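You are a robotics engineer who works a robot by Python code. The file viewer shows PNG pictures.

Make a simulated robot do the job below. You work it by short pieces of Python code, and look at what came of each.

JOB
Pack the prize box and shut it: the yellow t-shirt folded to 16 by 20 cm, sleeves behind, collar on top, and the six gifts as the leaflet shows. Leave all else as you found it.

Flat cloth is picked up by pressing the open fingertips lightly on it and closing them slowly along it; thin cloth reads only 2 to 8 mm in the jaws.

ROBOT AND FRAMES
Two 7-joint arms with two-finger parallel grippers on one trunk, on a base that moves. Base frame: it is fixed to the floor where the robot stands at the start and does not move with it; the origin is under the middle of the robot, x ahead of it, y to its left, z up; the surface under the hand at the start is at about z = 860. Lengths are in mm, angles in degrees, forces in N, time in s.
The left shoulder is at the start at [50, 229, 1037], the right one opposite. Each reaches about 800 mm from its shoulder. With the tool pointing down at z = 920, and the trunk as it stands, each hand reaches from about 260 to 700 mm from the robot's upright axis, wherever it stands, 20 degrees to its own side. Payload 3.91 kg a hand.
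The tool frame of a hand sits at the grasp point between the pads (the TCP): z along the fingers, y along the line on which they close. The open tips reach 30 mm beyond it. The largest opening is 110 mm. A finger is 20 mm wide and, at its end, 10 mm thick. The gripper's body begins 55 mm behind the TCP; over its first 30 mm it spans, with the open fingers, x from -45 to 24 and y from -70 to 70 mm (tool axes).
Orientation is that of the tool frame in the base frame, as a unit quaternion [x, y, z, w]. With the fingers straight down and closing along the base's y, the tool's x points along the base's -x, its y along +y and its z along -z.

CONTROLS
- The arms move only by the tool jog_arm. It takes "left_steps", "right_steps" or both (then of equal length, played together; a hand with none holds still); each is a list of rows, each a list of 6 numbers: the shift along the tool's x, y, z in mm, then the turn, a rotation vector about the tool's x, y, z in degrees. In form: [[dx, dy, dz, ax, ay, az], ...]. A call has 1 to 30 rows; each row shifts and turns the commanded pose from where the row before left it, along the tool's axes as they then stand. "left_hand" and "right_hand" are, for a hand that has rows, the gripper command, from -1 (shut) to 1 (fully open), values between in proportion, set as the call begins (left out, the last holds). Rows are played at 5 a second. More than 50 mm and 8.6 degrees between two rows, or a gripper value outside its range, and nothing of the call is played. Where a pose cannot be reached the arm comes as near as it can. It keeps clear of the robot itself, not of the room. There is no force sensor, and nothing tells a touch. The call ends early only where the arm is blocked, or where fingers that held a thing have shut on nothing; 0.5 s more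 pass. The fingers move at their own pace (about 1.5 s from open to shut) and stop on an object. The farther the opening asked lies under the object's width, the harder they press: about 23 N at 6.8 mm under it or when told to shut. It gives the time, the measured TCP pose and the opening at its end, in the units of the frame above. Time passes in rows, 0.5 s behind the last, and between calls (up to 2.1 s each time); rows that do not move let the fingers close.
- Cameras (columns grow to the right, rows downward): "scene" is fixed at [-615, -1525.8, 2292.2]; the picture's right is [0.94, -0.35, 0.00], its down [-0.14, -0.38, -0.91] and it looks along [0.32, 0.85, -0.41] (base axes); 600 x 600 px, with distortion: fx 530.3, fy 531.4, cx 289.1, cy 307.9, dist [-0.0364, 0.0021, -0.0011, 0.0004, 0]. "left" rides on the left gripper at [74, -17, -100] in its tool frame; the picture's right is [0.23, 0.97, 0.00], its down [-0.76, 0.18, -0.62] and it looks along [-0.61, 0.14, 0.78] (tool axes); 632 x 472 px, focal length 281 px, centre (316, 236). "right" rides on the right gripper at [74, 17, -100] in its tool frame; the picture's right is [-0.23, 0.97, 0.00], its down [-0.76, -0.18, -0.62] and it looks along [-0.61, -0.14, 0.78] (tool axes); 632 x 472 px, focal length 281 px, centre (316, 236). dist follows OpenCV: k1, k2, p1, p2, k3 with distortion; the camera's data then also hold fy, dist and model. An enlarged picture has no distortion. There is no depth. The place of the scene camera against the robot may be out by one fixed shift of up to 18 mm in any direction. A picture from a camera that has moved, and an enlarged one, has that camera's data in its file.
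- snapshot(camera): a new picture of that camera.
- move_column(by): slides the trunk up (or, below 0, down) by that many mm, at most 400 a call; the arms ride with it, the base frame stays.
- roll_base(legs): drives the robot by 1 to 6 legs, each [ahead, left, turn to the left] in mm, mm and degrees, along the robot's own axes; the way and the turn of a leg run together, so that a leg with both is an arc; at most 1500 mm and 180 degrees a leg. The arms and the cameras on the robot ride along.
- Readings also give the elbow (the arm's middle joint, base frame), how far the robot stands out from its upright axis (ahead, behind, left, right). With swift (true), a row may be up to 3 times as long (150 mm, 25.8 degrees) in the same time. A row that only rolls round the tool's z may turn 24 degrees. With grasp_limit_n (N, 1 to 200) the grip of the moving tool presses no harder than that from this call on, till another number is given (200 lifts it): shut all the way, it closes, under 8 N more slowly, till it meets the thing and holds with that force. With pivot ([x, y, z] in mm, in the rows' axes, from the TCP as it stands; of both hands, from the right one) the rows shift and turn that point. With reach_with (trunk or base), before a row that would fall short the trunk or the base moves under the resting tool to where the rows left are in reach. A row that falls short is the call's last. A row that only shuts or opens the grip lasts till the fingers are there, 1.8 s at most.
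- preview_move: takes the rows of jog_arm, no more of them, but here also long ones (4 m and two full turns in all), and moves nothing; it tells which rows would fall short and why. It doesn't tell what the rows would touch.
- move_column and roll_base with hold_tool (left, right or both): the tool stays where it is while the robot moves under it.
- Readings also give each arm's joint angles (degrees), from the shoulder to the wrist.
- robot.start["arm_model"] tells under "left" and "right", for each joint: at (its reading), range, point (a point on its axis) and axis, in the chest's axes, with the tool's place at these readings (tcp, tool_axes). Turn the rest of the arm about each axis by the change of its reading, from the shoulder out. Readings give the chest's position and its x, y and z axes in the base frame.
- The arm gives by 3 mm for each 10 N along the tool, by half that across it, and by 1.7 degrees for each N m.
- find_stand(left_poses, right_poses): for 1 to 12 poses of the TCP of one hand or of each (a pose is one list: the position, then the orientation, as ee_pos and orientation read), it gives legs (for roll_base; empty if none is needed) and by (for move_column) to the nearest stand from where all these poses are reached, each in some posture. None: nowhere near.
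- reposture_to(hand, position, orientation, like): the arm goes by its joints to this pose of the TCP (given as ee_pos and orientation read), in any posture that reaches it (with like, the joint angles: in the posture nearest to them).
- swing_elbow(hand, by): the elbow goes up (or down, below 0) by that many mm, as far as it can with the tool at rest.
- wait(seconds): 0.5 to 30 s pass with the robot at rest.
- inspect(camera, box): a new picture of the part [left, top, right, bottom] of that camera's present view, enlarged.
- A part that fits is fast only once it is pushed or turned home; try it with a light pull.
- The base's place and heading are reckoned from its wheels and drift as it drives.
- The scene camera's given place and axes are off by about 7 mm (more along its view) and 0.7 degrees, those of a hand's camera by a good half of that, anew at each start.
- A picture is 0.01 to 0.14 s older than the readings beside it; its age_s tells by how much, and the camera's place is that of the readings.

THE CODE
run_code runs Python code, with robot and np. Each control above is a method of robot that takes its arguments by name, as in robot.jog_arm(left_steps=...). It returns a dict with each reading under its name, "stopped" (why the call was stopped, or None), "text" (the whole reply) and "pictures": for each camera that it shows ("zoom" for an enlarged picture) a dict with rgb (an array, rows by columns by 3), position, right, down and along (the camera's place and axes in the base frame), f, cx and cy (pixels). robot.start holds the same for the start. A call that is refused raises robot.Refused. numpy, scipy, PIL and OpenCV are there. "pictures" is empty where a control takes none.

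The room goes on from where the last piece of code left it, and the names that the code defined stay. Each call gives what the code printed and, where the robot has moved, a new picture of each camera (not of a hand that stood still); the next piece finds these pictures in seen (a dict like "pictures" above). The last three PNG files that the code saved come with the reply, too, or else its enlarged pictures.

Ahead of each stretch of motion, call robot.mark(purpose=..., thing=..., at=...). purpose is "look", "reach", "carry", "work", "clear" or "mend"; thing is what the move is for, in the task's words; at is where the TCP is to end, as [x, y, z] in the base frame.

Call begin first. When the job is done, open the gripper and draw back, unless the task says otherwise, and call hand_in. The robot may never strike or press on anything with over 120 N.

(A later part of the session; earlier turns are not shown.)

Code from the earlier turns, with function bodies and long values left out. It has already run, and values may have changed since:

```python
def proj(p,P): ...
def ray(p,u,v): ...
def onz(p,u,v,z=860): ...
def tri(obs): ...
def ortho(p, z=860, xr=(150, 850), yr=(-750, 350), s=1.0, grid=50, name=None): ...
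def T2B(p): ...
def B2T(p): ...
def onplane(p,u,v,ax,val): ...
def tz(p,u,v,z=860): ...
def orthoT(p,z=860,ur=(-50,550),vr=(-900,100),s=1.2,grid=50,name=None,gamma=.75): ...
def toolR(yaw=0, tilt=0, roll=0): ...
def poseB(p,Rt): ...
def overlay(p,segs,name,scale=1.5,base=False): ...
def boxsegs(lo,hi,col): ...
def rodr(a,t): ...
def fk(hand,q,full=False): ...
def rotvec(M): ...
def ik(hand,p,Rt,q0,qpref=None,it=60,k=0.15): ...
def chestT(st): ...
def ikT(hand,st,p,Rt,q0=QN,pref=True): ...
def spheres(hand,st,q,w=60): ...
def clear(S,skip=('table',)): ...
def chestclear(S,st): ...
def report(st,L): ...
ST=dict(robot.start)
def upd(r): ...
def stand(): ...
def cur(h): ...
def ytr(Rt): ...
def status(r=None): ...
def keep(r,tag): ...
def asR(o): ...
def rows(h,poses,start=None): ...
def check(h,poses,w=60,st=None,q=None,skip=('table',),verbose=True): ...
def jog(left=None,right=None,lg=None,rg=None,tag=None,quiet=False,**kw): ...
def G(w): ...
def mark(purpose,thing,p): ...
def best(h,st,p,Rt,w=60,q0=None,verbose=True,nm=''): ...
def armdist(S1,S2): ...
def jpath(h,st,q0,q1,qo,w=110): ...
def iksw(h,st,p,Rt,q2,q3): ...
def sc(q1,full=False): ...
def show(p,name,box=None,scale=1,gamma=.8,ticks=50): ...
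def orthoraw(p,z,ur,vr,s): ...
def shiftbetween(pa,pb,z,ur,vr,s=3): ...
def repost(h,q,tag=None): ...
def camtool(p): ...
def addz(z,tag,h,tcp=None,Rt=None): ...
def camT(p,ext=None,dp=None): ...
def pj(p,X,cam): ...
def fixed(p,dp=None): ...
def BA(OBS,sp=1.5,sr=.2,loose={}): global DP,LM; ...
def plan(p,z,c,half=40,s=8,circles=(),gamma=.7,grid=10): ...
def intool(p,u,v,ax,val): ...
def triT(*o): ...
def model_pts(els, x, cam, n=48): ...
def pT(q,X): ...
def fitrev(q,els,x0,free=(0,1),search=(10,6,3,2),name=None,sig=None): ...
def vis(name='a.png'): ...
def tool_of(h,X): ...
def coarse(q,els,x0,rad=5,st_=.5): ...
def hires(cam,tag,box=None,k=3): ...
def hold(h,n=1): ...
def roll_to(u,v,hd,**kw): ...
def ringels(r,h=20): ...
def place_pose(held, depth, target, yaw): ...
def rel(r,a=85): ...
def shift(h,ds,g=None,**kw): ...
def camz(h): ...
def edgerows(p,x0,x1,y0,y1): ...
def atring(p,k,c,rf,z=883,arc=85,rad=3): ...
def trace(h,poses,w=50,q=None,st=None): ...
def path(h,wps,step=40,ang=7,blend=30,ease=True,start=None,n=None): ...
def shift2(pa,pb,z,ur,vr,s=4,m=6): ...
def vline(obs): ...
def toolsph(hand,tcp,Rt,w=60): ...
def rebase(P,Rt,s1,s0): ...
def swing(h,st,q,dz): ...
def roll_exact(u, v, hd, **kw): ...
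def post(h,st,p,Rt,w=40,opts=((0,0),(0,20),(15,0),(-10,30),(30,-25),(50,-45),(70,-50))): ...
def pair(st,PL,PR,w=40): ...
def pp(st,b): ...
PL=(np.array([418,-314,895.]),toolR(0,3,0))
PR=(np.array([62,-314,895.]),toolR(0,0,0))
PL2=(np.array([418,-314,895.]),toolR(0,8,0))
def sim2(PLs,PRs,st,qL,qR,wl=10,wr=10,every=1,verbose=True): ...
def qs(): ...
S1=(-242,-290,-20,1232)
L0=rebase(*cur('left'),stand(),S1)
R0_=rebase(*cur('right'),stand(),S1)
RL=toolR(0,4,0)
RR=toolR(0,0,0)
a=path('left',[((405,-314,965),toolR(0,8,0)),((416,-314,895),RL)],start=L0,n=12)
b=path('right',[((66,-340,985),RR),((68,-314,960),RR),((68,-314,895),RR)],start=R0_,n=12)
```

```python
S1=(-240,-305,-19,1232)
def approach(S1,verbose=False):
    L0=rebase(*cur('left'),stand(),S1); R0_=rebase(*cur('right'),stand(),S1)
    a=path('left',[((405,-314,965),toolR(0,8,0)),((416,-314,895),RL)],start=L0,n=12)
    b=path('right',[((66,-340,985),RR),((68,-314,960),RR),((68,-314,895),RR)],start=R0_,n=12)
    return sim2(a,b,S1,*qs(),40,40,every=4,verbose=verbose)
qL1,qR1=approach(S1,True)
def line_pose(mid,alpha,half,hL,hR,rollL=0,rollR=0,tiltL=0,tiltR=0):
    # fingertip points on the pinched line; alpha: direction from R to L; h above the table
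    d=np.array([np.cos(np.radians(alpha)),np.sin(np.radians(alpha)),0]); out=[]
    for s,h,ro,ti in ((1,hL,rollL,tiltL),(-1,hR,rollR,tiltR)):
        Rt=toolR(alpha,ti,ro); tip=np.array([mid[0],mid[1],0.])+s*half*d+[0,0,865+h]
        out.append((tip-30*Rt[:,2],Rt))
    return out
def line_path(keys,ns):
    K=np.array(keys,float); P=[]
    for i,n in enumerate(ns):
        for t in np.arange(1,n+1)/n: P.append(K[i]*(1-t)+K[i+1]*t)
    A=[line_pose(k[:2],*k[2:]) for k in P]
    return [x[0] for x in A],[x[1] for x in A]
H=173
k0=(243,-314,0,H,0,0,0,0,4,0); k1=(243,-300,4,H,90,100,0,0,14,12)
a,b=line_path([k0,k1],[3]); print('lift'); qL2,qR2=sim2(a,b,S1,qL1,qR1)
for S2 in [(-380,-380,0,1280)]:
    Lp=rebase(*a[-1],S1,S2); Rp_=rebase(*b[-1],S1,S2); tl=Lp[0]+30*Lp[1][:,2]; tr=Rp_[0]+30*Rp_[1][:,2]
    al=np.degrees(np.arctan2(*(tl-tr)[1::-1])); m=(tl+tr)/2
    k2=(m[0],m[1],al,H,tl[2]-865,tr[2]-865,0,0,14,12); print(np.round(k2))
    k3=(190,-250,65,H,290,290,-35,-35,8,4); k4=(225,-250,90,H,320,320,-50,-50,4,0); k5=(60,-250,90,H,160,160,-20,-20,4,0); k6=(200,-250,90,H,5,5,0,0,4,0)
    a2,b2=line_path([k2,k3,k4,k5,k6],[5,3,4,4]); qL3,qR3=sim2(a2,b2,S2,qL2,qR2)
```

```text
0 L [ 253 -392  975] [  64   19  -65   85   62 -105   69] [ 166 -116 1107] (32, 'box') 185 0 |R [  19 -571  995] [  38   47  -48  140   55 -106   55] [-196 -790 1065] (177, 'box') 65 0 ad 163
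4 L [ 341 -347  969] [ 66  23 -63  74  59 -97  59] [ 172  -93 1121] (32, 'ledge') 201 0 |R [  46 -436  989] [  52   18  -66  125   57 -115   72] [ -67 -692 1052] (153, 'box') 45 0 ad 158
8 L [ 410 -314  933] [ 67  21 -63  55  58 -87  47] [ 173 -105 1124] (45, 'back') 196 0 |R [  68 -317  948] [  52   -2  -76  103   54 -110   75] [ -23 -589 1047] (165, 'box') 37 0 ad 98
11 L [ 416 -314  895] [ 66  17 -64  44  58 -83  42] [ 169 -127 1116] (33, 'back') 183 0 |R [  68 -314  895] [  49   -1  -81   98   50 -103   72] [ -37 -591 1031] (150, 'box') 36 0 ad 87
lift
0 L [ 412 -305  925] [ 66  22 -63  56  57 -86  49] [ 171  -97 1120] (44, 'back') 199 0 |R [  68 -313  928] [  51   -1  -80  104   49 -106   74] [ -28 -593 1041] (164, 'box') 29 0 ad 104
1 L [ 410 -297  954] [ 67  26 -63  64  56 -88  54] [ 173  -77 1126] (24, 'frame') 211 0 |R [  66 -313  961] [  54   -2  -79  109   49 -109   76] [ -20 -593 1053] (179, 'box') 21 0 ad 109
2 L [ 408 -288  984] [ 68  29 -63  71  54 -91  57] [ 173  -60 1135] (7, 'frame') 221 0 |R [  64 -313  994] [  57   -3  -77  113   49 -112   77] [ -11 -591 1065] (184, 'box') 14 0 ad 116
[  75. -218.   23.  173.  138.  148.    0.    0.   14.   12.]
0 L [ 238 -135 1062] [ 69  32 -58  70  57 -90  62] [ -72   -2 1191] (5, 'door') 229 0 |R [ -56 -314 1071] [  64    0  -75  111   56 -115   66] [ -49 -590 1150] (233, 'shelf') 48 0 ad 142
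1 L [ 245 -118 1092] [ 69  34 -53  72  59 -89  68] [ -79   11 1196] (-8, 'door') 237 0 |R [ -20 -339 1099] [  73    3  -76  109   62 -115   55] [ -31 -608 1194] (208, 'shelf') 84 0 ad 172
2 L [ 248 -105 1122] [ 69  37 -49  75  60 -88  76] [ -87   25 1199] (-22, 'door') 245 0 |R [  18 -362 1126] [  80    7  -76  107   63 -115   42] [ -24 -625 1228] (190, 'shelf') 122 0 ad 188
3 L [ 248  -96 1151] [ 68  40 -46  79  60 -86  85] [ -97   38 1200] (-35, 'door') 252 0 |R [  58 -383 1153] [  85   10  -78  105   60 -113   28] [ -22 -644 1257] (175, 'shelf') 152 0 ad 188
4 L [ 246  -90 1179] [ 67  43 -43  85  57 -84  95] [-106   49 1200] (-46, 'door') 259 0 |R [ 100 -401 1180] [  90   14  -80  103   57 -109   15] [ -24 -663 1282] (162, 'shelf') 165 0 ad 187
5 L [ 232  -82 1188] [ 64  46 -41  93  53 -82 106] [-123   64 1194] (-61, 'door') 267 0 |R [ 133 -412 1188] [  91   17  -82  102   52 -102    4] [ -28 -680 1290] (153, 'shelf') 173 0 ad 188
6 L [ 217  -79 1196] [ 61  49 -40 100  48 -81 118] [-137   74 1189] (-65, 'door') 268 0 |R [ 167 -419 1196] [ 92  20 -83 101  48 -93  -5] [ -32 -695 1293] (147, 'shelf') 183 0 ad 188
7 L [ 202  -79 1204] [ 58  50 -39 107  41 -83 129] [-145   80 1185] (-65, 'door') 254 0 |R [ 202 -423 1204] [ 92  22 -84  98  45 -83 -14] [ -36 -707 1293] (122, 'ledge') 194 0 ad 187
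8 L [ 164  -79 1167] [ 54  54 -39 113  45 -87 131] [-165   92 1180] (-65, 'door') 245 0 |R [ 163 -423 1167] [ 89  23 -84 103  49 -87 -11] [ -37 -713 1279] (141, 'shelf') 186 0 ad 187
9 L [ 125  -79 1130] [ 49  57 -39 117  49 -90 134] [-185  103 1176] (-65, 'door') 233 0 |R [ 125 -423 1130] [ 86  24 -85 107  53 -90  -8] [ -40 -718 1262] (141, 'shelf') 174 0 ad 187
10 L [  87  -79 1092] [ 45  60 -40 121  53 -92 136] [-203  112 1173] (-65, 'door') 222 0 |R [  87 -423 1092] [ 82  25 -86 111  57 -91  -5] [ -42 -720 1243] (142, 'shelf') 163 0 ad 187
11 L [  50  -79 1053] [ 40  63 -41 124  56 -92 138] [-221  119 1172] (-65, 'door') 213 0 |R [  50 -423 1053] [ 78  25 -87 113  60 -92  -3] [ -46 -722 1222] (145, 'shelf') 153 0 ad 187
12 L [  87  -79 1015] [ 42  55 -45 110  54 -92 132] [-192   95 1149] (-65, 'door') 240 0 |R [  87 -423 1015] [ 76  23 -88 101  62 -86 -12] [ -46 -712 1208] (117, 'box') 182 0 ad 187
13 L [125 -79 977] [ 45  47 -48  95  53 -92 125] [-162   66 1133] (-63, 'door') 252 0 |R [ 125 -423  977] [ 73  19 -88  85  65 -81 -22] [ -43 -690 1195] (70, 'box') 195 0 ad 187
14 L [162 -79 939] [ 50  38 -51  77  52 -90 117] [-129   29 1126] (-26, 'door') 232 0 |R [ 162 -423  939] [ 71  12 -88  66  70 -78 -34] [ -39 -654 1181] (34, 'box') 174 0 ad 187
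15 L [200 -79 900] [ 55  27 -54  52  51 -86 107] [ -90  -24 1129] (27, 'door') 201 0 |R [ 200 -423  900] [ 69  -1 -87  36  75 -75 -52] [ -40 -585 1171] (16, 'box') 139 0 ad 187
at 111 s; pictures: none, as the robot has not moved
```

```python
def full(S1,S2,swL,swR,swL2,swR2,vc=-255,show_=True):
    qL,qR=qs()
    L0=rebase(*cur('left'),stand(),S1); R0_=rebase(*cur('right'),stand(),S1)
    a=path('left',[((405,-314,965),toolR(0,8,0))],start=L0,n=6)
    b=path('right',[((66,-340,985),RR),((68,-314,960),RR)],start=R0_,n=6)
    qL,qR=sim2(a,b,S1,qL,qR,40,40,verbose=False)
    if swL: qL=swing('left',S1,qL,swL)
    if swR: qR=swing('right',S1,qR,swR)
    k0=(243,-314,0,H,0,0,0,0,4,0); k1=(243,-312,0,H,90,100,0,0,14,12)
    a,b=line_path([k1,k0,k1],[2,2]); qL,qR=sim2(a,b,S1,qL,qR)
    Lp=rebase(*a[-1],S1,S2); Rp_=rebase(*b[-1],S1,S2); tl=Lp[0]+30*Lp[1][:,2]; tr=Rp_[0]+30*Rp_[1][:,2]
    al=np.degrees(np.arctan2(*(tl-tr)[1::-1])); m=(tl+tr)/2
    if swL2: qL=swing('left',S2,qL,swL2)
    if swR2: qR=swing('right',S2,qR,swR2)
    k2=(m[0],m[1],al,H,tl[2]-865,tr[2]-865,0,0,14,12); print(np.round(k2))
    k3=(190,vc-15,65,H,290,290,-45,-45,14,4); k4=(225,vc,90,H,320,320,-65,-65,8,0); k5=(60,vc,90,H,160,160,-35,-35,8,0); k6=(200,vc,90,H,5,5,-5,-5,8,0)
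    a2,b2=line_path([k2,k3,k4,k5,k6],[4,2,3,3]); return sim2(a2,b2,S2,qL,qR)
_=full(S1,(-370,-380,0,1232),-55,0,-60,-40)
```

```text
0 L [ 411 -313  940] [ 55  13 -32  59  28 -97  38] [ 146 -135 1071] (48, 'back') 158 0 |R [  67 -313  945] [  52   -2  -79  106   49 -108   77] [ -24 -592 1046] (175, 'box') 24 0 ad 73
1 L [ 414 -314  895] [ 57   9 -33  45  30 -91  34] [ 146 -153 1077] (35, 'back') 152 0 |R [  70 -314  895] [  49   -1  -81   98   50 -103   72] [ -36 -591 1032] (149, 'box') 38 0 ad 59
2 L [ 411 -313  940] [ 55  13 -33  59  29 -97  38] [ 146 -135 1071] (48, 'back') 158 0 |R [  67 -313  945] [  52   -2  -79  106   49 -108   77] [ -24 -592 1046] (175, 'box') 24 0 ad 73
3 L [ 409 -312  984] [  55   15  -33   68   28 -101   41] [ 148 -124 1073] (20, 'ledge') 165 0 |R [  64 -312  994] [  56   -3  -77  113   49 -113   81] [ -11 -587 1064] (185, 'box') 12 0 ad 77
[  89. -229.   19.  173.   90.  100.    0.    0.   14.   12.]
0 L [ 254 -151 1034] [  53    0    2   72    1 -107   31] [ -62 -152 1060] (100, 'ledge') 121 0 |R [ -42 -325 1041] [  72    0  -78  111   64 -115   71] [ -23 -592 1141] (216, 'shelf') 49 0 ad 56
1 L [ 255 -131 1082] [  54   -1    9   79    2 -108   39] [ -58 -152 1065] (69, 'frame') 124 0 |R [   0 -360 1087] [  86    5  -81  110   70 -115   56] [ -10 -615 1212] (190, 'shelf') 88 0 ad 98
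2 L [ 250 -117 1129] [  54   -3   13   88    0 -107   48] [ -57 -161 1066] (53, 'frame') 121 0 |R [  47 -392 1132] [  94   10  -83  110   67 -115   38] [ -12 -642 1258] (170, 'shelf') 118 0 ad 138
3 L [ 241 -111 1176] [  54   -6   15   97   -4 -104   58] [ -59 -177 1066] (59, 'frame') 112 0 |R [  97 -420 1176] [ 101   16  -86  111   59 -109   20] [ -22 -675 1291] (152, 'shelf') 138 0 ad 169
4 L [ 220  -94 1187] [ 49  -8  17 108  -7 -98  64] [ -76 -190 1044] (63, 'frame') 91 0 |R [ 146 -427 1187] [102  21 -91 110  47 -97   7] [ -30 -700 1295] (143, 'shelf') 152 0 ad 177
5 L [ 198  -86 1198] [ 43 -12  16 117 -12 -90  71] [ -99 -210 1022] (68, 'frame') 63 0 |R [ 198 -428 1198] [102  25 -95 108  35 -81  -1] [ -36 -722 1289] (125, 'ledge') 172 0 ad 179
6 L [ 146  -86 1149] [  36  -13   15  126  -14 -101   68] [-125 -213  998] (77, 'frame') 37 0 |R [ 145 -428 1149] [ 99  26 -94 115  42 -87   2] [ -36 -727 1275] (133, 'shelf') 151 0 ad 179
7 L [  94  -86 1099] [  29  -13   15  132  -16 -110   65] [-157 -215  975] (87, 'frame') 7 0 |R [  94 -428 1100] [ 95  26 -94 122  48 -91   7] [ -34 -728 1255] (131, 'shelf') 127 0 ad 179
8 L [  43  -86 1049] [  21  -15   16  137  -19 -115   61] [-196 -225  957] (104, 'frame') -27 0 |R [  43 -428 1050] [ 90  26 -95 126  52 -92  11] [ -32 -726 1230] (130, 'shelf') 102 0 ad 179
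9 L [  94  -86 1000] [  24  -13   16  119  -22 -111   64] [-177 -217  964] (85, 'frame') -10 0 |R [  94 -428 1001] [ 86  25 -96 110  58 -82  -2] [ -32 -723 1209] (102, 'box') 166 0 ad 179
10 L [146 -86 950] [  31  -11   17   98  -24 -107   68] [-146 -204  980] (68, 'frame') 22 0 |R [ 146 -428  951] [ 82  20 -97  89  68 -75 -17] [ -26 -698 1187] (43, 'box') 204 0 ad 179
11 L [197 -86 900] [  41   -7   19   70  -25 -101   73] [-102 -184 1013] (68, 'frame') 70 0 |R [ 197 -428  900] [ 77  10 -95  59  79 -74 -38] [ -20 -641 1160] (11, 'box') 174 0 ad 179
at 111 s; pictures: none, as the robot has not moved
```

```python
def full(S1,S2,swL,swR,swL2,swR2,vc=-255):
    qL,qR=qs()
    L0=rebase(*cur('left'),stand(),S1); R0_=rebase(*cur('right'),stand(),S1)
    a=path('left',[((405,-314,965),toolR(0,8,0))],start=L0,n=6)
    b=path('right',[((66,-340,985),RR),((68,-314,960),RR)],start=R0_,n=6)
    qL,qR=sim2(a,b,S1,qL,qR,40,40,verbose=False)
    if swL: qL=swing('left',S1,qL,swL)
    if swR: qR=swing('right',S1,qR,swR)
    k0=(243,-314,0,H,0,0,0,0,4,0); k1=(243,-314,0,H,50,50,0,0,8,4)
    a,b=line_path([k1,k0,k1],[1,1]); qL,qR=sim2(a,b,S1,qL,qR)
    Lp=rebase(*a[-1],S1,S2); Rp_=rebase(*b[-1],S1,S2); tl=Lp[0]+30*Lp[1][:,2]; tr=Rp_[0]+30*Rp_[1][:,2]
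    al=np.degrees(np.arctan2(*(tl-tr)[1::-1])); m=(tl+tr)/2
    if swL2: qL=swing('left',S2,qL,swL2)
    if swR2: qR=swing('right',S2,qR,swR2)
    k2=(m[0],m[1],al,H,tl[2]-865,tr[2]-865,0,0,8,4); print(np.round(k2))
    k2b=(105,vc,42,H,170,170,-25,-28,10,12)
    k3=(170,vc-10,70,H,290,290,-55,-60,10,6); k4=(225,vc,90,H,320,320,-65,-65,8,0); k5=(60,vc,90,H,160,160,-35,-35,8,0); k6=(200,vc,90,H,5,5,-5,-5,8,0)
    a2,b2=line_path([k2,k2b,k3,k4,k5,k6],[3,2,2,3,3]); return sim2(a2,b2,S2,qL,qR)
_=full(S1,(-380,-390,0,1232),-55,0,0,0)
```

```text
0 L [ 414 -314  895] [ 57   9 -33  45  30 -91  34] [ 146 -153 1077] (35, 'back') 152 0 |R [  70 -314  895] [  49   -1  -81   98   50 -103   72] [ -36 -590 1031] (148, 'box') 38 0 ad 59
1 L [ 412 -314  945] [ 56  12 -32  57  29 -98  38] [ 148 -138 1076] (46, 'back') 159 0 |R [  68 -314  945] [  52   -2  -78  105   51 -108   76] [ -24 -590 1046] (172, 'box') 29 0 ad 70
[  80. -241.   19.  173.   50.   50.    0.    0.    8.    4.]
0 L [ 237 -166  984] [  54   16  -26   66   33 -100   44] [ -76  -83 1071] (86, 'door') 170 0 |R [ -72 -321  984] [  61   -2  -80  108   55 -115   73] [ -57 -588 1087] (239, 'box') 34 0 ad 90
1 L [ 231 -149 1023] [  52   19  -19   75   35 -102   51] [ -86  -66 1065] (69, 'door') 177 0 |R [ -56 -343 1023] [  75   -1  -85  111   63 -115   70] [ -30 -595 1154] (217, 'shelf') 42 0 ad 108
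2 L [ 221 -133 1062] [  49   21  -13   85   36 -103   59] [ -97  -54 1057] (52, 'frame') 180 0 |R [ -37 -365 1061] [  86    2  -88  116   65 -115   64] [ -20 -608 1209] (201, 'shelf') 53 0 ad 132
3 L [ 216 -110 1118] [ 46  22  -4  96  35 -99  72] [-110  -47 1044] (34, 'frame') 179 0 |R [  21 -396 1116] [  97    7  -92  117   60 -114   43] [ -22 -636 1271] (180, 'shelf') 74 0 ad 175
4 L [ 205  -99 1172] [ 42  20   0 108  26 -93  85] [-119  -54 1031] (54, 'frame') 169 0 |R [  85 -422 1170] [ 106   15  -98  118   47 -105   25] [ -37 -678 1315] (161, 'shelf') 103 0 ad 188
5 L [ 201  -90 1185] [ 41  19   0 112  18 -91  92] [-122  -60 1025] (60, 'frame') 162 0 |R [ 141 -427 1184] [ 108   20 -100  113   42  -91   14] [ -44 -704 1319] (152, 'shelf') 145 0 ad 184
6 L [ 198  -86 1198] [ 41  17  -2 115   7 -90  99] [-122  -70 1020] (68, 'frame') 154 0 |R [ 198 -428 1198] [ 107   22 -101  104   38  -77    3] [ -48 -717 1316] (125, 'ledge') 175 0 ad 179
7 L [ 146  -86 1149] [  33   19   -1  123    9 -101   99] [-152  -63  997] (66, 'door') 147 0 |R [ 145 -428 1149] [ 105   23 -101  112   45  -82    6] [ -46 -723 1304] (144, 'shelf') 155 0 ad 179
8 L [  94  -86 1099] [  25   19    1  130   11 -110   99] [-187  -58  976] (61, 'door') 142 0 |R [  94 -428 1100] [ 101   23 -101  118   51  -85   10] [ -43 -724 1286] (141, 'shelf') 137 0 ad 179
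9 L [  43  -86 1049] [  16   23    1  135   15 -115  103] [-231  -42  963] (45, 'door') 149 2 |R [  43 -428 1050] [  97   23 -102  123   56  -86   14] [ -38 -722 1262] (138, 'shelf') 112 0 ad 179
10 L [  94  -86 1000] [  22   22   -5  117   14 -112  101] [-202  -49  972] (52, 'door') 148 0 |R [  94 -428 1001] [  92   22 -103  106   63  -76    0] [ -35 -718 1237] (102, 'box') 173 0 ad 179
11 L [146 -86 950] [  31   19  -10   95   14 -109   99] [-163  -62  989] (65, 'door') 144 0 |R [ 146 -428  951] [  86   17 -103   85   73  -71  -17] [ -29 -691 1209] (43, 'box') 199 0 ad 179
12 L [197 -86 900] [  43   15  -14   66   13 -101   95] [-112  -85 1024] (67, 'frame') 146 0 |R [ 197 -428  900] [  80    6 -101   53   85  -71  -40] [ -25 -630 1172] (11, 'box') 167 0 ad 179
at 111 s; pictures: none, as the robot has not moved
```

```python
s0=stand()
Lt=rebase(np.array([402,-314,972.]),toolR(0,8,0),S1,s0); Rt_=rebase(np.array([70,-314,965.]),toolR(0,2,0),S1,s0)
print(Lt[0],ytr(Lt[1]),Rt_[0],ytr(Rt_[1]))
a=path('left',[((285,-470,1000),toolR(3,5,0)),((345,-410,995),toolR(7,8,0)),Lt],n=9,blend=25)
b=path('right',[((80,-480,985),toolR(8,6,0)),Rt_],n=9,blend=25)
qa,qb=sim2(a,b,s0,*qs(),40,40,every=2)
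qa2=swing('left',s0,qa,-50); print(qa2.round())
for t in np.linspace(0,1,5):
    st=tuple(np.array(s0)*(1-t)+np.array(S1)*t); SL=spheres('left',st,qa2,40); SR=spheres('right',st,qb,40); print(clear(SL),clear(SR),SL[4,:3].round(),armdist(SL,SR))
```

```text
[ 412.5  -380.83  972.2 ] [9.21 8.   0.  ] [  84.77 -433.94  965.2 ] [9.21 2.   0.  ]
0 L [ 275 -481  986] [  64   20  -64   88   62 -105   71] [ 148 -218 1109] (22, 'box') 188 0 |R [  75 -693  995] [  38   46  -48  140   54 -106   55] [-101 -944 1063] (96, 'shelf') 62 0 ad 159
2 L [ 307 -448  998] [  65   24  -62   88   60 -103   68] [ 147 -192 1118] (27, 'ledge') 204 0 |R [  77 -618  992] [  44   29  -58  135   51 -115   65] [ -38 -877 1038] (100, 'shelf') 42 0 ad 145
4 L [ 350 -410  992] [ 66  27 -62  82  59 -99  62] [ 146 -177 1125] (11, 'ledge') 213 0 |R [  79 -534  988] [  52   14  -69  124   53 -115   75] [  18 -808 1048] (56, 'shelf') 35 0 ad 147
6 L [ 393 -389  979] [ 67  25 -62  70  58 -94  55] [ 151 -188 1131] (5, 'brR') 210 0 |R [  82 -463  977] [  53    1  -73  111   53 -114   77] [  37 -740 1050] (65, 'shelf') 32 0 ad 133
8 L [ 412 -381  972] [ 68  24 -62  63  58 -92  51] [ 154 -196 1134] (-6, 'brR') 206 0 |R [  85 -434  965] [  53   -3  -75  104   53 -112   75] [  39 -714 1050] (82, 'shelf') 34 0 ad 104
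[  58.   15.  -36.   63.   34. -102.   41.]
(-6, 'brR', 10) (82, 'shelf', 4) [ 137. -234. 1084.] 81
(7, 'brR', 10) (114, 'box', 16) [ 143. -207. 1084.] 81
(22, 'brR', 10) (127, 'box', 16) [ 147. -179. 1084.] 81
(28, 'ledge', 10) (146, 'box', 16) [ 151. -152. 1084.] 81
(28, 'ledge', 10) (168, 'box', 16) [ 154. -126. 1084.] 81
at 111 s; pictures: none, as the robot has not moved
```

```python
Lt=rebase(np.array([398,-314,955.]),toolR(0,14,0),S1,s0)
a=path('left',[((280,-470,997),toolR(3,8,0)),((330,-405,985),toolR(7,13,0)),Lt],n=9,blend=22)
qa,qb=sim2(a,b,s0,*qs(),40,40,every=1)
assert min(clear(spheres('left',s0,qa,40))[0],99)>20
mark('reach','yellow t-shirt',(416,-314,895))
r=jog(left=a,right=b,lg=G(42),rg=G(42))
```

```text
0 L [ 272 -483  983] [  64   20  -64   89   61 -105   72] [ 147 -218 1108] (19, 'box') 188 0 |R [  75 -693  995] [  38   46  -48  140   54 -106   55] [-101 -944 1063] (96, 'shelf') 62 0 ad 154
1 L [ 280 -471  992] [  64   22  -64   93   59 -104   72] [ 146 -203 1111] (28, 'box') 196 0 |R [  76 -659  994] [  41   38  -53  138   52 -111   59] [ -71 -915 1048] (105, 'shelf') 47 0 ad 138
2 L [ 296 -449  993] [  64   26  -64   94   57 -102   71] [ 143 -185 1113] (29, 'box') 205 0 |R [  77 -618  992] [  44   29  -58  135   51 -115   65] [ -38 -877 1038] (100, 'shelf') 42 0 ad 129
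3 L [ 315 -424  989] [ 63  29 -63  93  56 -99  69] [ 139 -168 1114] (25, 'box') 214 0 |R [  78 -576  990] [  49   22  -65  130   52 -115   71] [  -6 -845 1045] (79, 'shelf') 38 0 ad 129
4 L [ 337 -405  982] [ 63  31 -63  90  55 -96  66] [ 136 -160 1116] (27, 'box') 219 0 |R [  79 -534  988] [  52   14  -69  124   53 -115   75] [  18 -808 1048] (56, 'shelf') 35 0 ad 131
5 L [ 365 -394  972] [ 64  30 -63  83  54 -93  62] [ 139 -165 1117] (29, 'box') 217 0 |R [  80 -493  985] [  53    7  -72  118   53 -115   77] [  32 -768 1050] (54, 'shelf') 32 0 ad 138
6 L [ 387 -388  963] [ 64  28 -64  77  53 -90  59] [ 142 -172 1119] (32, 'box') 214 0 |R [  82 -463  977] [  53    1  -73  111   53 -114   77] [  37 -740 1050] (65, 'shelf') 32 0 ad 141
7 L [ 401 -384  958] [ 65  27 -64  72  53 -88  57] [ 144 -179 1120] (24, 'brR') 211 0 |R [  84 -444  969] [  53   -2  -74  107   53 -113   76] [  38 -723 1049] (76, 'shelf') 34 0 ad 121
8 L [ 409 -381  955] [ 65  26 -64  70  53 -87  56] [ 146 -182 1121] (21, 'brR') 210 0 |R [  85 -434  965] [  53   -3  -75  104   53 -112   75] [  39 -714 1050] (82, 'shelf') 34 0 ad 111
left [ 408.2 -381.6  954.5] ytr [ 9.2 13.6 -0.3] w 42.1 q [ 66  27 -65  70  54 -87  56] elbow [ 147. -180. 1124.]
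right [  84.3 -433.8  964.7] ytr [ 9.1  1.7 -0.2] w 41.6 q [ 69  -1 -88 104  69 -97  84] elbow [  78. -733. 1124.]
stand [-222.7 -474.6   -9.8 1231.9] t 113.5
at 114 s; pictures: scene, right, left
```

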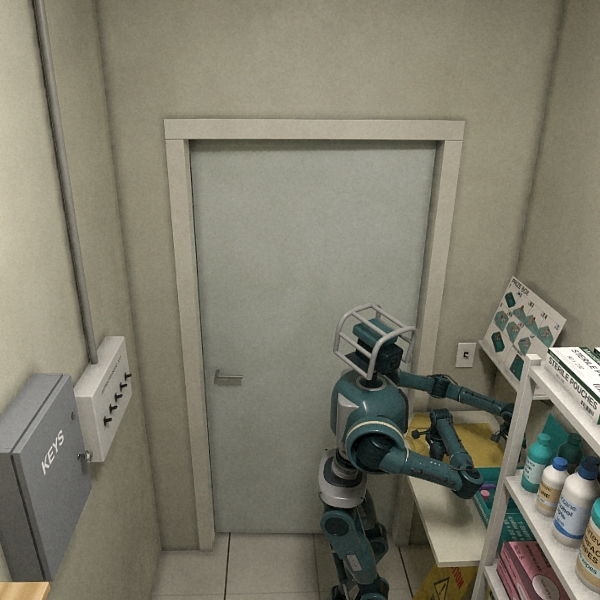

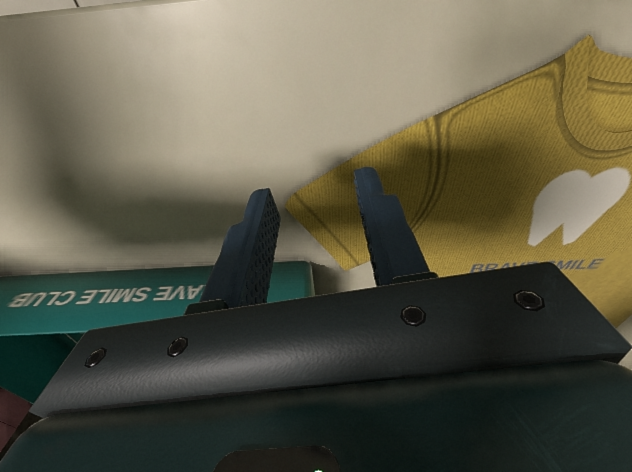

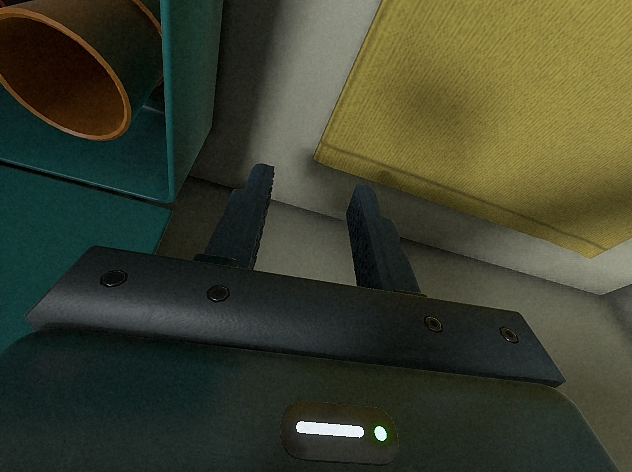

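```python
qa=fixed(hires('left','la')); qb_=fixed(hires('right','ra'))
upd(robot.swing_elbow(hand='left',by=-45)); upd(robot.swing_elbow(hand='right',by=-65)); status()
qL,qR=qs()
for t in np.linspace(0,1,5):
    st=tuple(np.array(stand())*(1-t)+np.array(S1)*t); SL=spheres('left',st,qL,40); SR=spheres('right',st,qR,40); print(clear(SL),clear(SR),SL[4,:3].round(),armdist(SL,SR))
```

```text
left [ 408.1 -381.7  954.5] ytr [ 9.3 13.6 -0.2] w 42.1 q [ 56  20 -45  70  38 -95  48] elbow [ 131. -207. 1080.]
right [  84.6 -434.   964.8] ytr [ 9.1  1.8 -0.1] w 41.6 q [  56   -3  -77  104   56 -110   78] elbow [  48. -720. 1062.]
stand [-222.7 -474.8   -9.8 1232.2] t 115.6
(21, 'brR', 10) (72, 'shelf', 4) [ 131. -207. 1080.] 101
(30, 'brR', 10) (106, 'shelf', 4) [ 137. -179. 1080.] 101
(42, 'brR', 10) (128, 'box', 16) [ 143. -151. 1080.] 101
(49, 'ledge', 10) (146, 'box', 16) [ 148. -124. 1080.] 101
(44, 'frame', 4) (168, 'box', 16) [ 152.  -97. 1079.] 101
at 116 s; pictures: scene, 631_zoom.png, 632_zoom.png, 633_zoom.png
```

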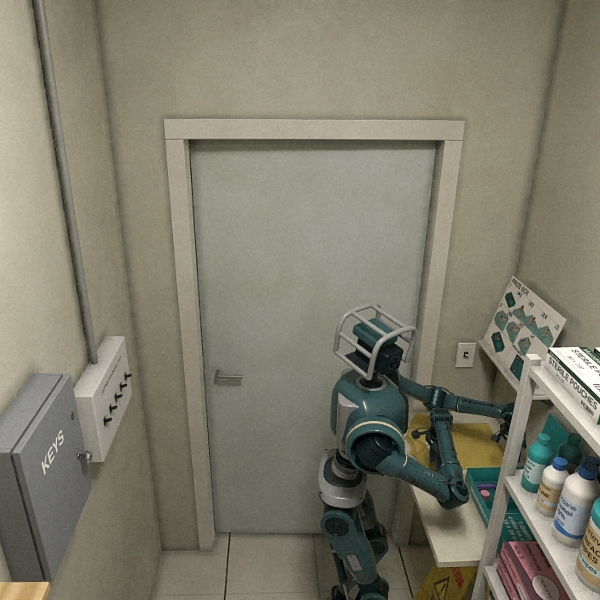

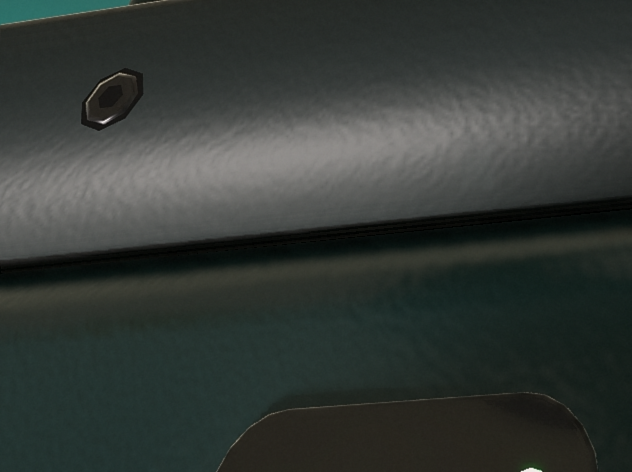

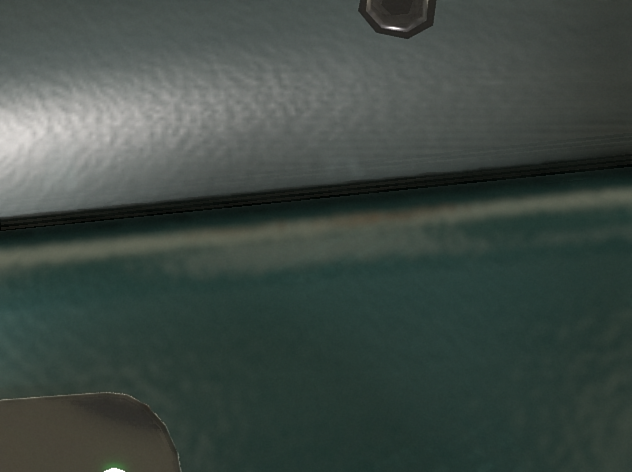

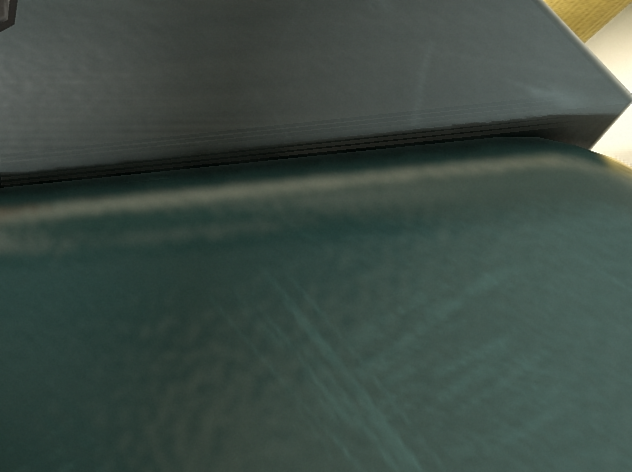

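```python
roll_exact(-240,-305,-19)
lb=fixed(hires('left','lb')); rb=fixed(hires('right','rb'))
orthoT(rb,866,(0,260),(-500,-60),3,20,'a.png')
orthoT(lb,868,(260,500),(-480,-40),3,20,'b.png')
```

```text
left [ 396.5 -313.2  953.7] ytr [ 0.1 13.7 -0.2] w 42.1 q [ 56  20 -45  70  38 -95  48] elbow [ 152.  -98. 1079.]
right [  69.3 -313.9  964.5] ytr [-0.1  1.9 -0.2] w 41.6 q [  56   -3  -77  104   56 -110   78] elbow [ -13. -590. 1062.]
stand [-240.3 -305.   -18.9 1232. ] t 117.9
at 118 s; pictures: scene, right, left, a.png, b.png
```

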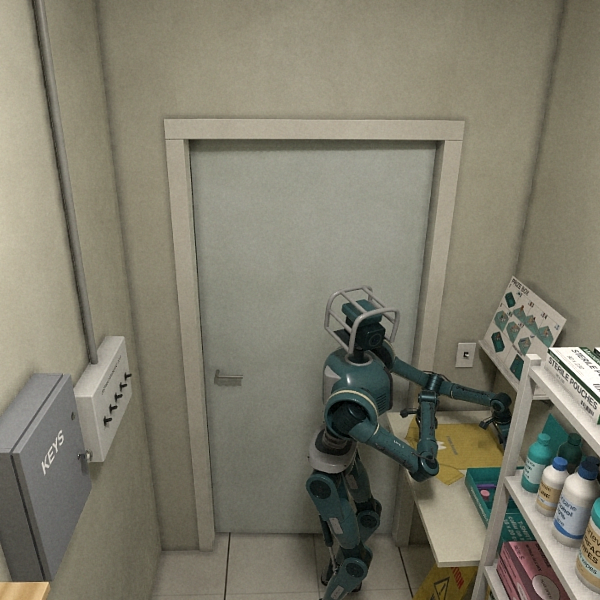

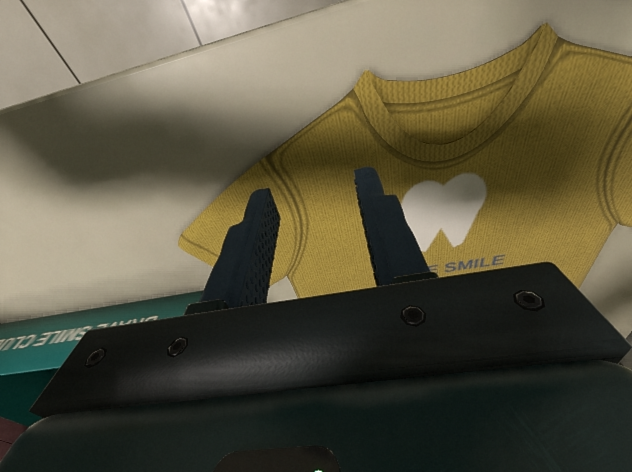

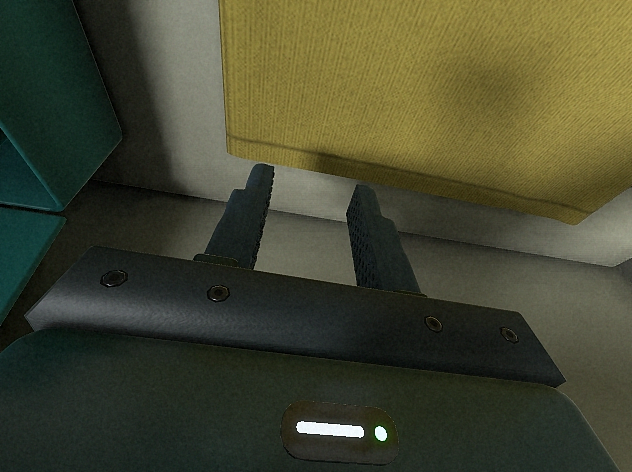

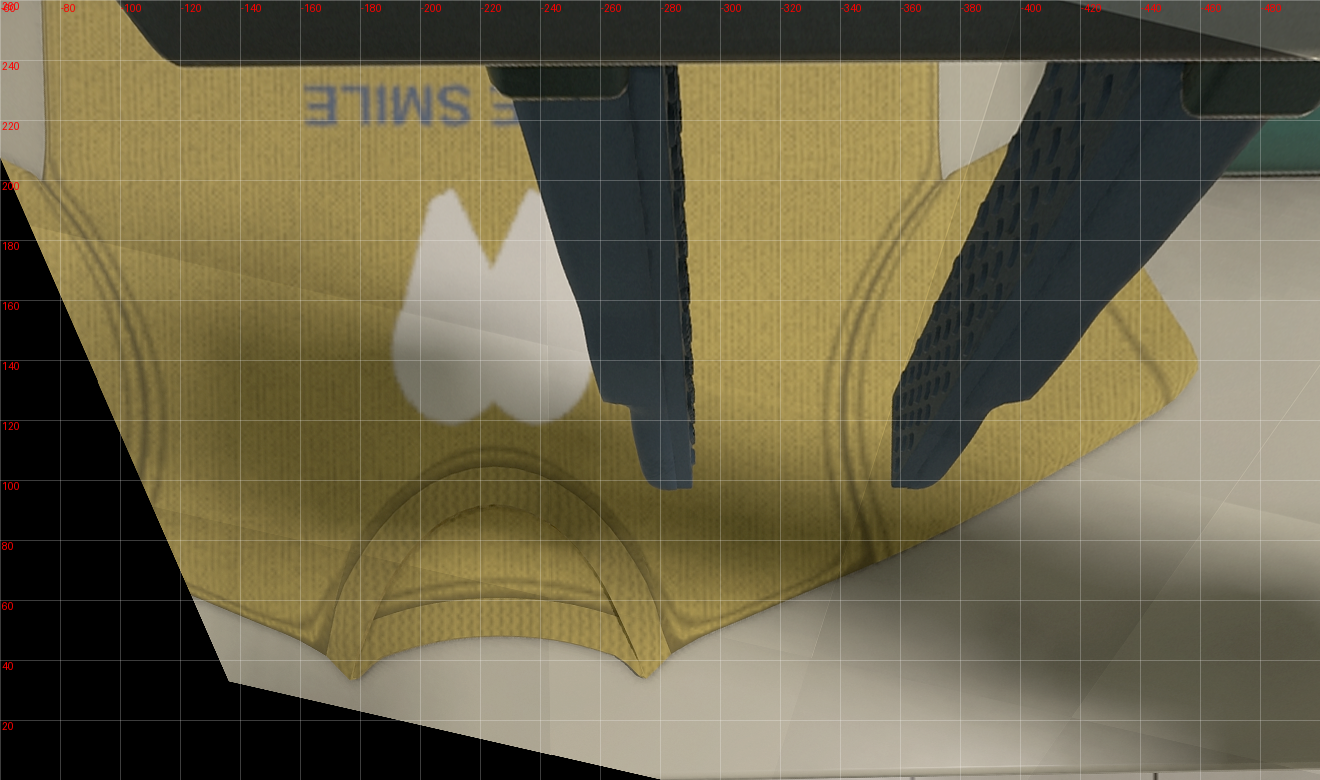

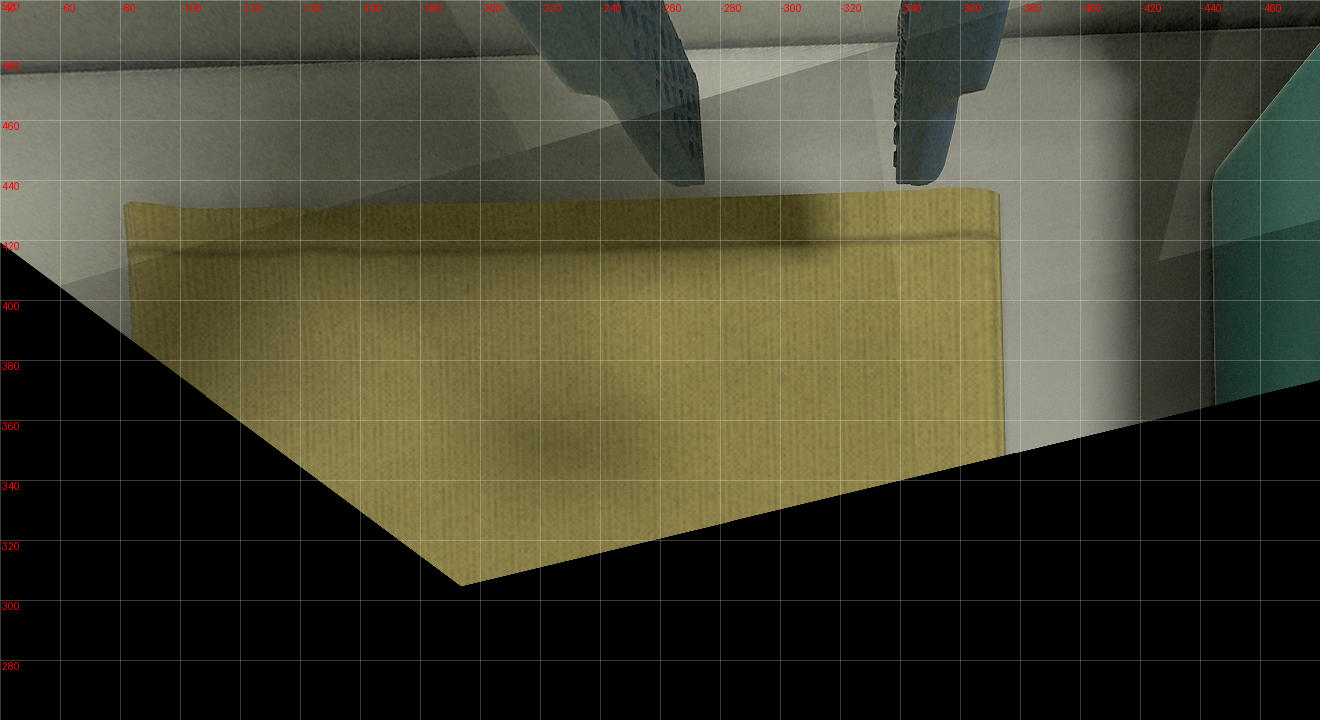

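```python
RL=toolR(0,4,0); RR=toolR(0,0,0)
a=path('left',[((419,-307,912),RL)],n=5); b=path('right',[((70,-307,912),RR)],n=5)
sim2(a,b,stand(),*qs(),40,40,every=4)
r=jog(left=a,right=b)
lc=fixed(hires('left','lc')); rc=fixed(hires('right','rc'))
show(lc,'a.png',ticks=100,gamma=.7)
show(lb,'b.png',box=(500,300,1300,700),scale=1.5,ticks=50,gamma=.7)
```

```text
0 L [ 401 -312  946] [ 57  20 -45  67  39 -94  47] [ 153 -101 1081] (48, 'frame') 181 0 |R [  69 -313  955] [  55   -3  -78  103   56 -109   77] [ -15 -589 1059] (168, 'box') 34 0 ad 96
4 L [ 419 -307  912] [ 61  14 -45  46  42 -90  38] [ 160 -134 1097] (30, 'back') 171 0 |R [  70 -307  912] [  52   -2  -81   98   53 -103   74] [ -24 -587 1045] (157, 'box') 36 0 ad 67
left [ 418.8 -307.1  912.1] ytr [0.2 4.1 0.1] w 42.1 q [ 61  14 -45  46  42 -91  38] elbow [ 160. -135. 1097.]
right [  69.9 -307.4  912.1] ytr [-0.1  0.3  0.2] w 41.6 q [ 58  -2 -86  99  58 -98  78] elbow [ -10. -596. 1068.]
stand [-240.6 -304.8  -18.9 1231.2] t 119.4
at 119 s; pictures: scene, right, left, a.png, b.png
```

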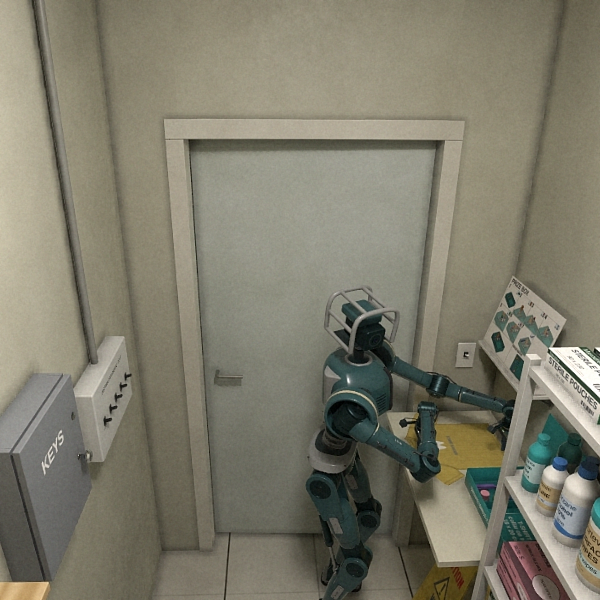

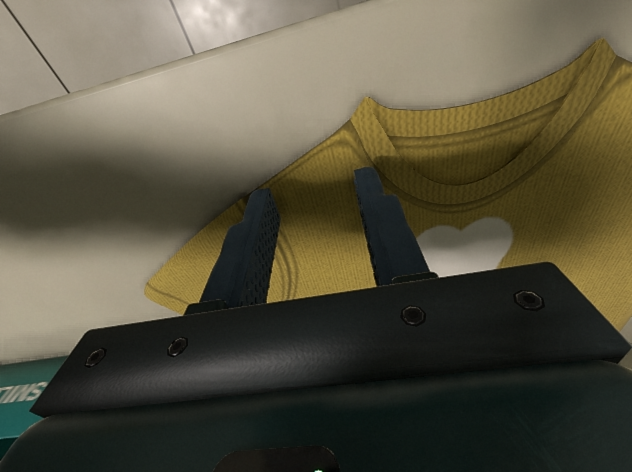

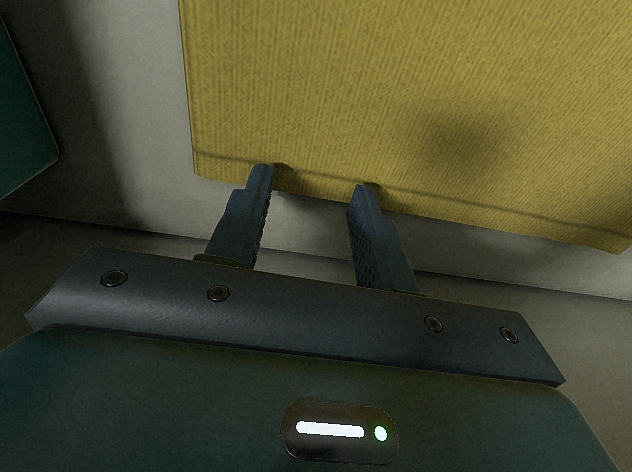

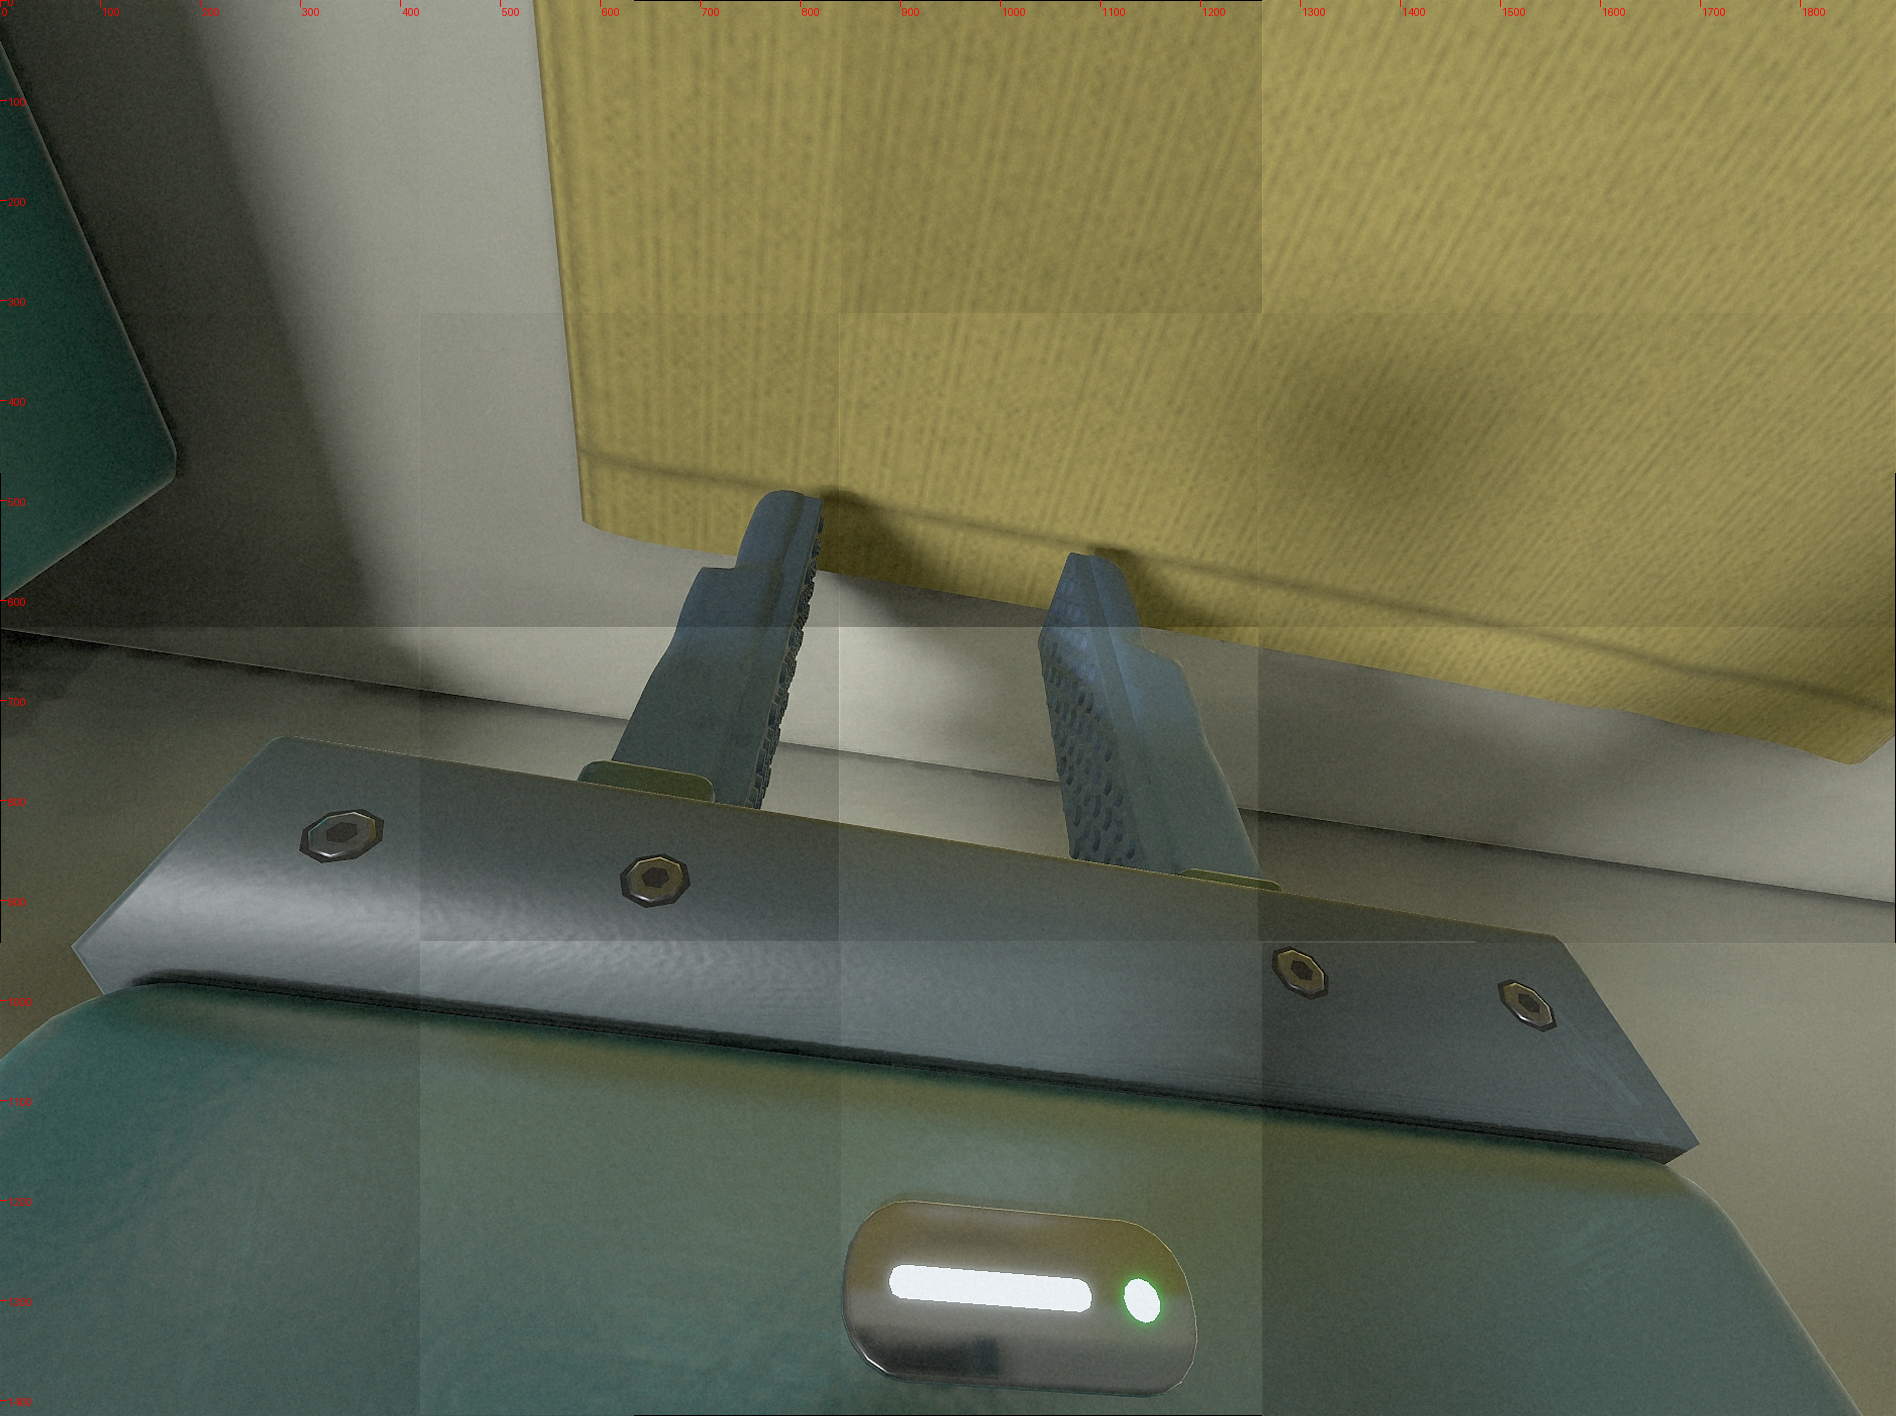

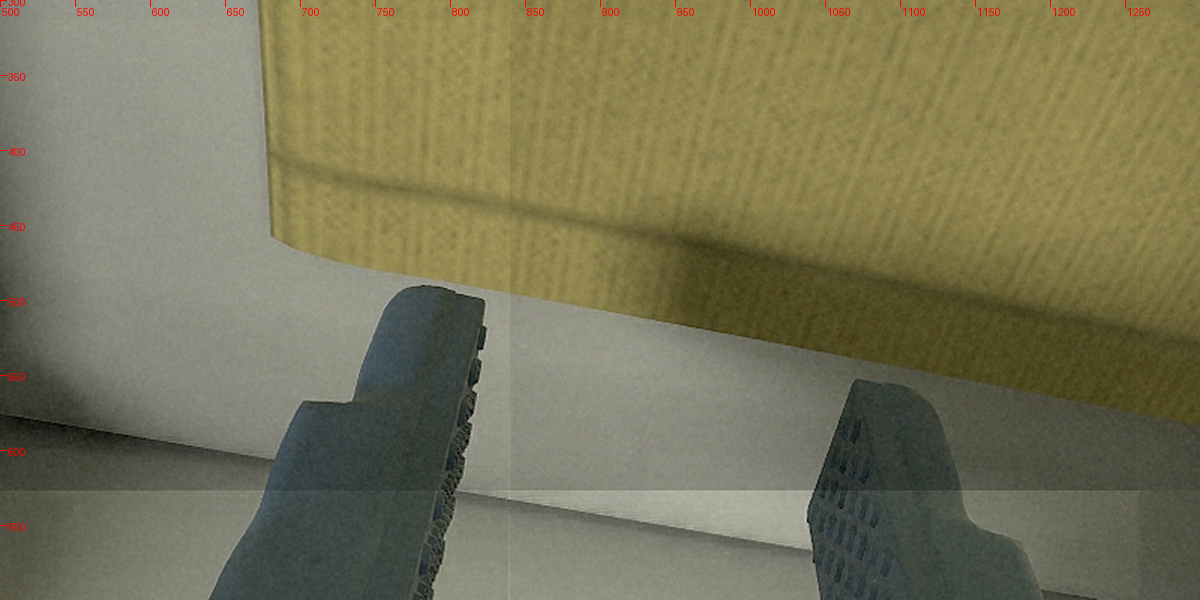

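```python
print(triT((lb,681,457),(lc,583,521)), triT((lb,679,402),(lc,579,455)))
for zz in (866,870,874): print(zz,[tz(lc,x,y,zz).round(1) for x,y in [(583,521),(930,588),(1853,764),(540,50)]])
show(rb,'a.png',box=(950,0,1896,600),scale=1.3,ticks=50,gamma=.7); show(rc,'b.png',box=(650,0,1896,900),scale=1.3,ticks=50,gamma=.7)
```

```text
(array([ 428. , -370.3,  876.6]), array([0.4, 0.4])) (array([ 418.9, -372.4,  869.9]), array([0.2, 0.2]))
866 [array([ 434.9, -373.7,  866. ]), array([ 434.4, -306.1,  866. ]), array([431.9, -81.6, 866. ]), array([ 362.2, -375.1,  866. ])]
870 [array([ 432.2, -372.3,  870. ]), array([ 431.6, -306.5,  870. ]), array([429.2, -88.4, 870. ]), array([ 361.5, -373.6,  870. ])]
874 [array([ 429.4, -370.9,  874. ]), array([ 428.9, -307. ,  874. ]), array([426.6, -95.2, 874. ]), array([ 360.8, -372.1,  874. ])]
at 119 s; pictures: a.png, b.png
```

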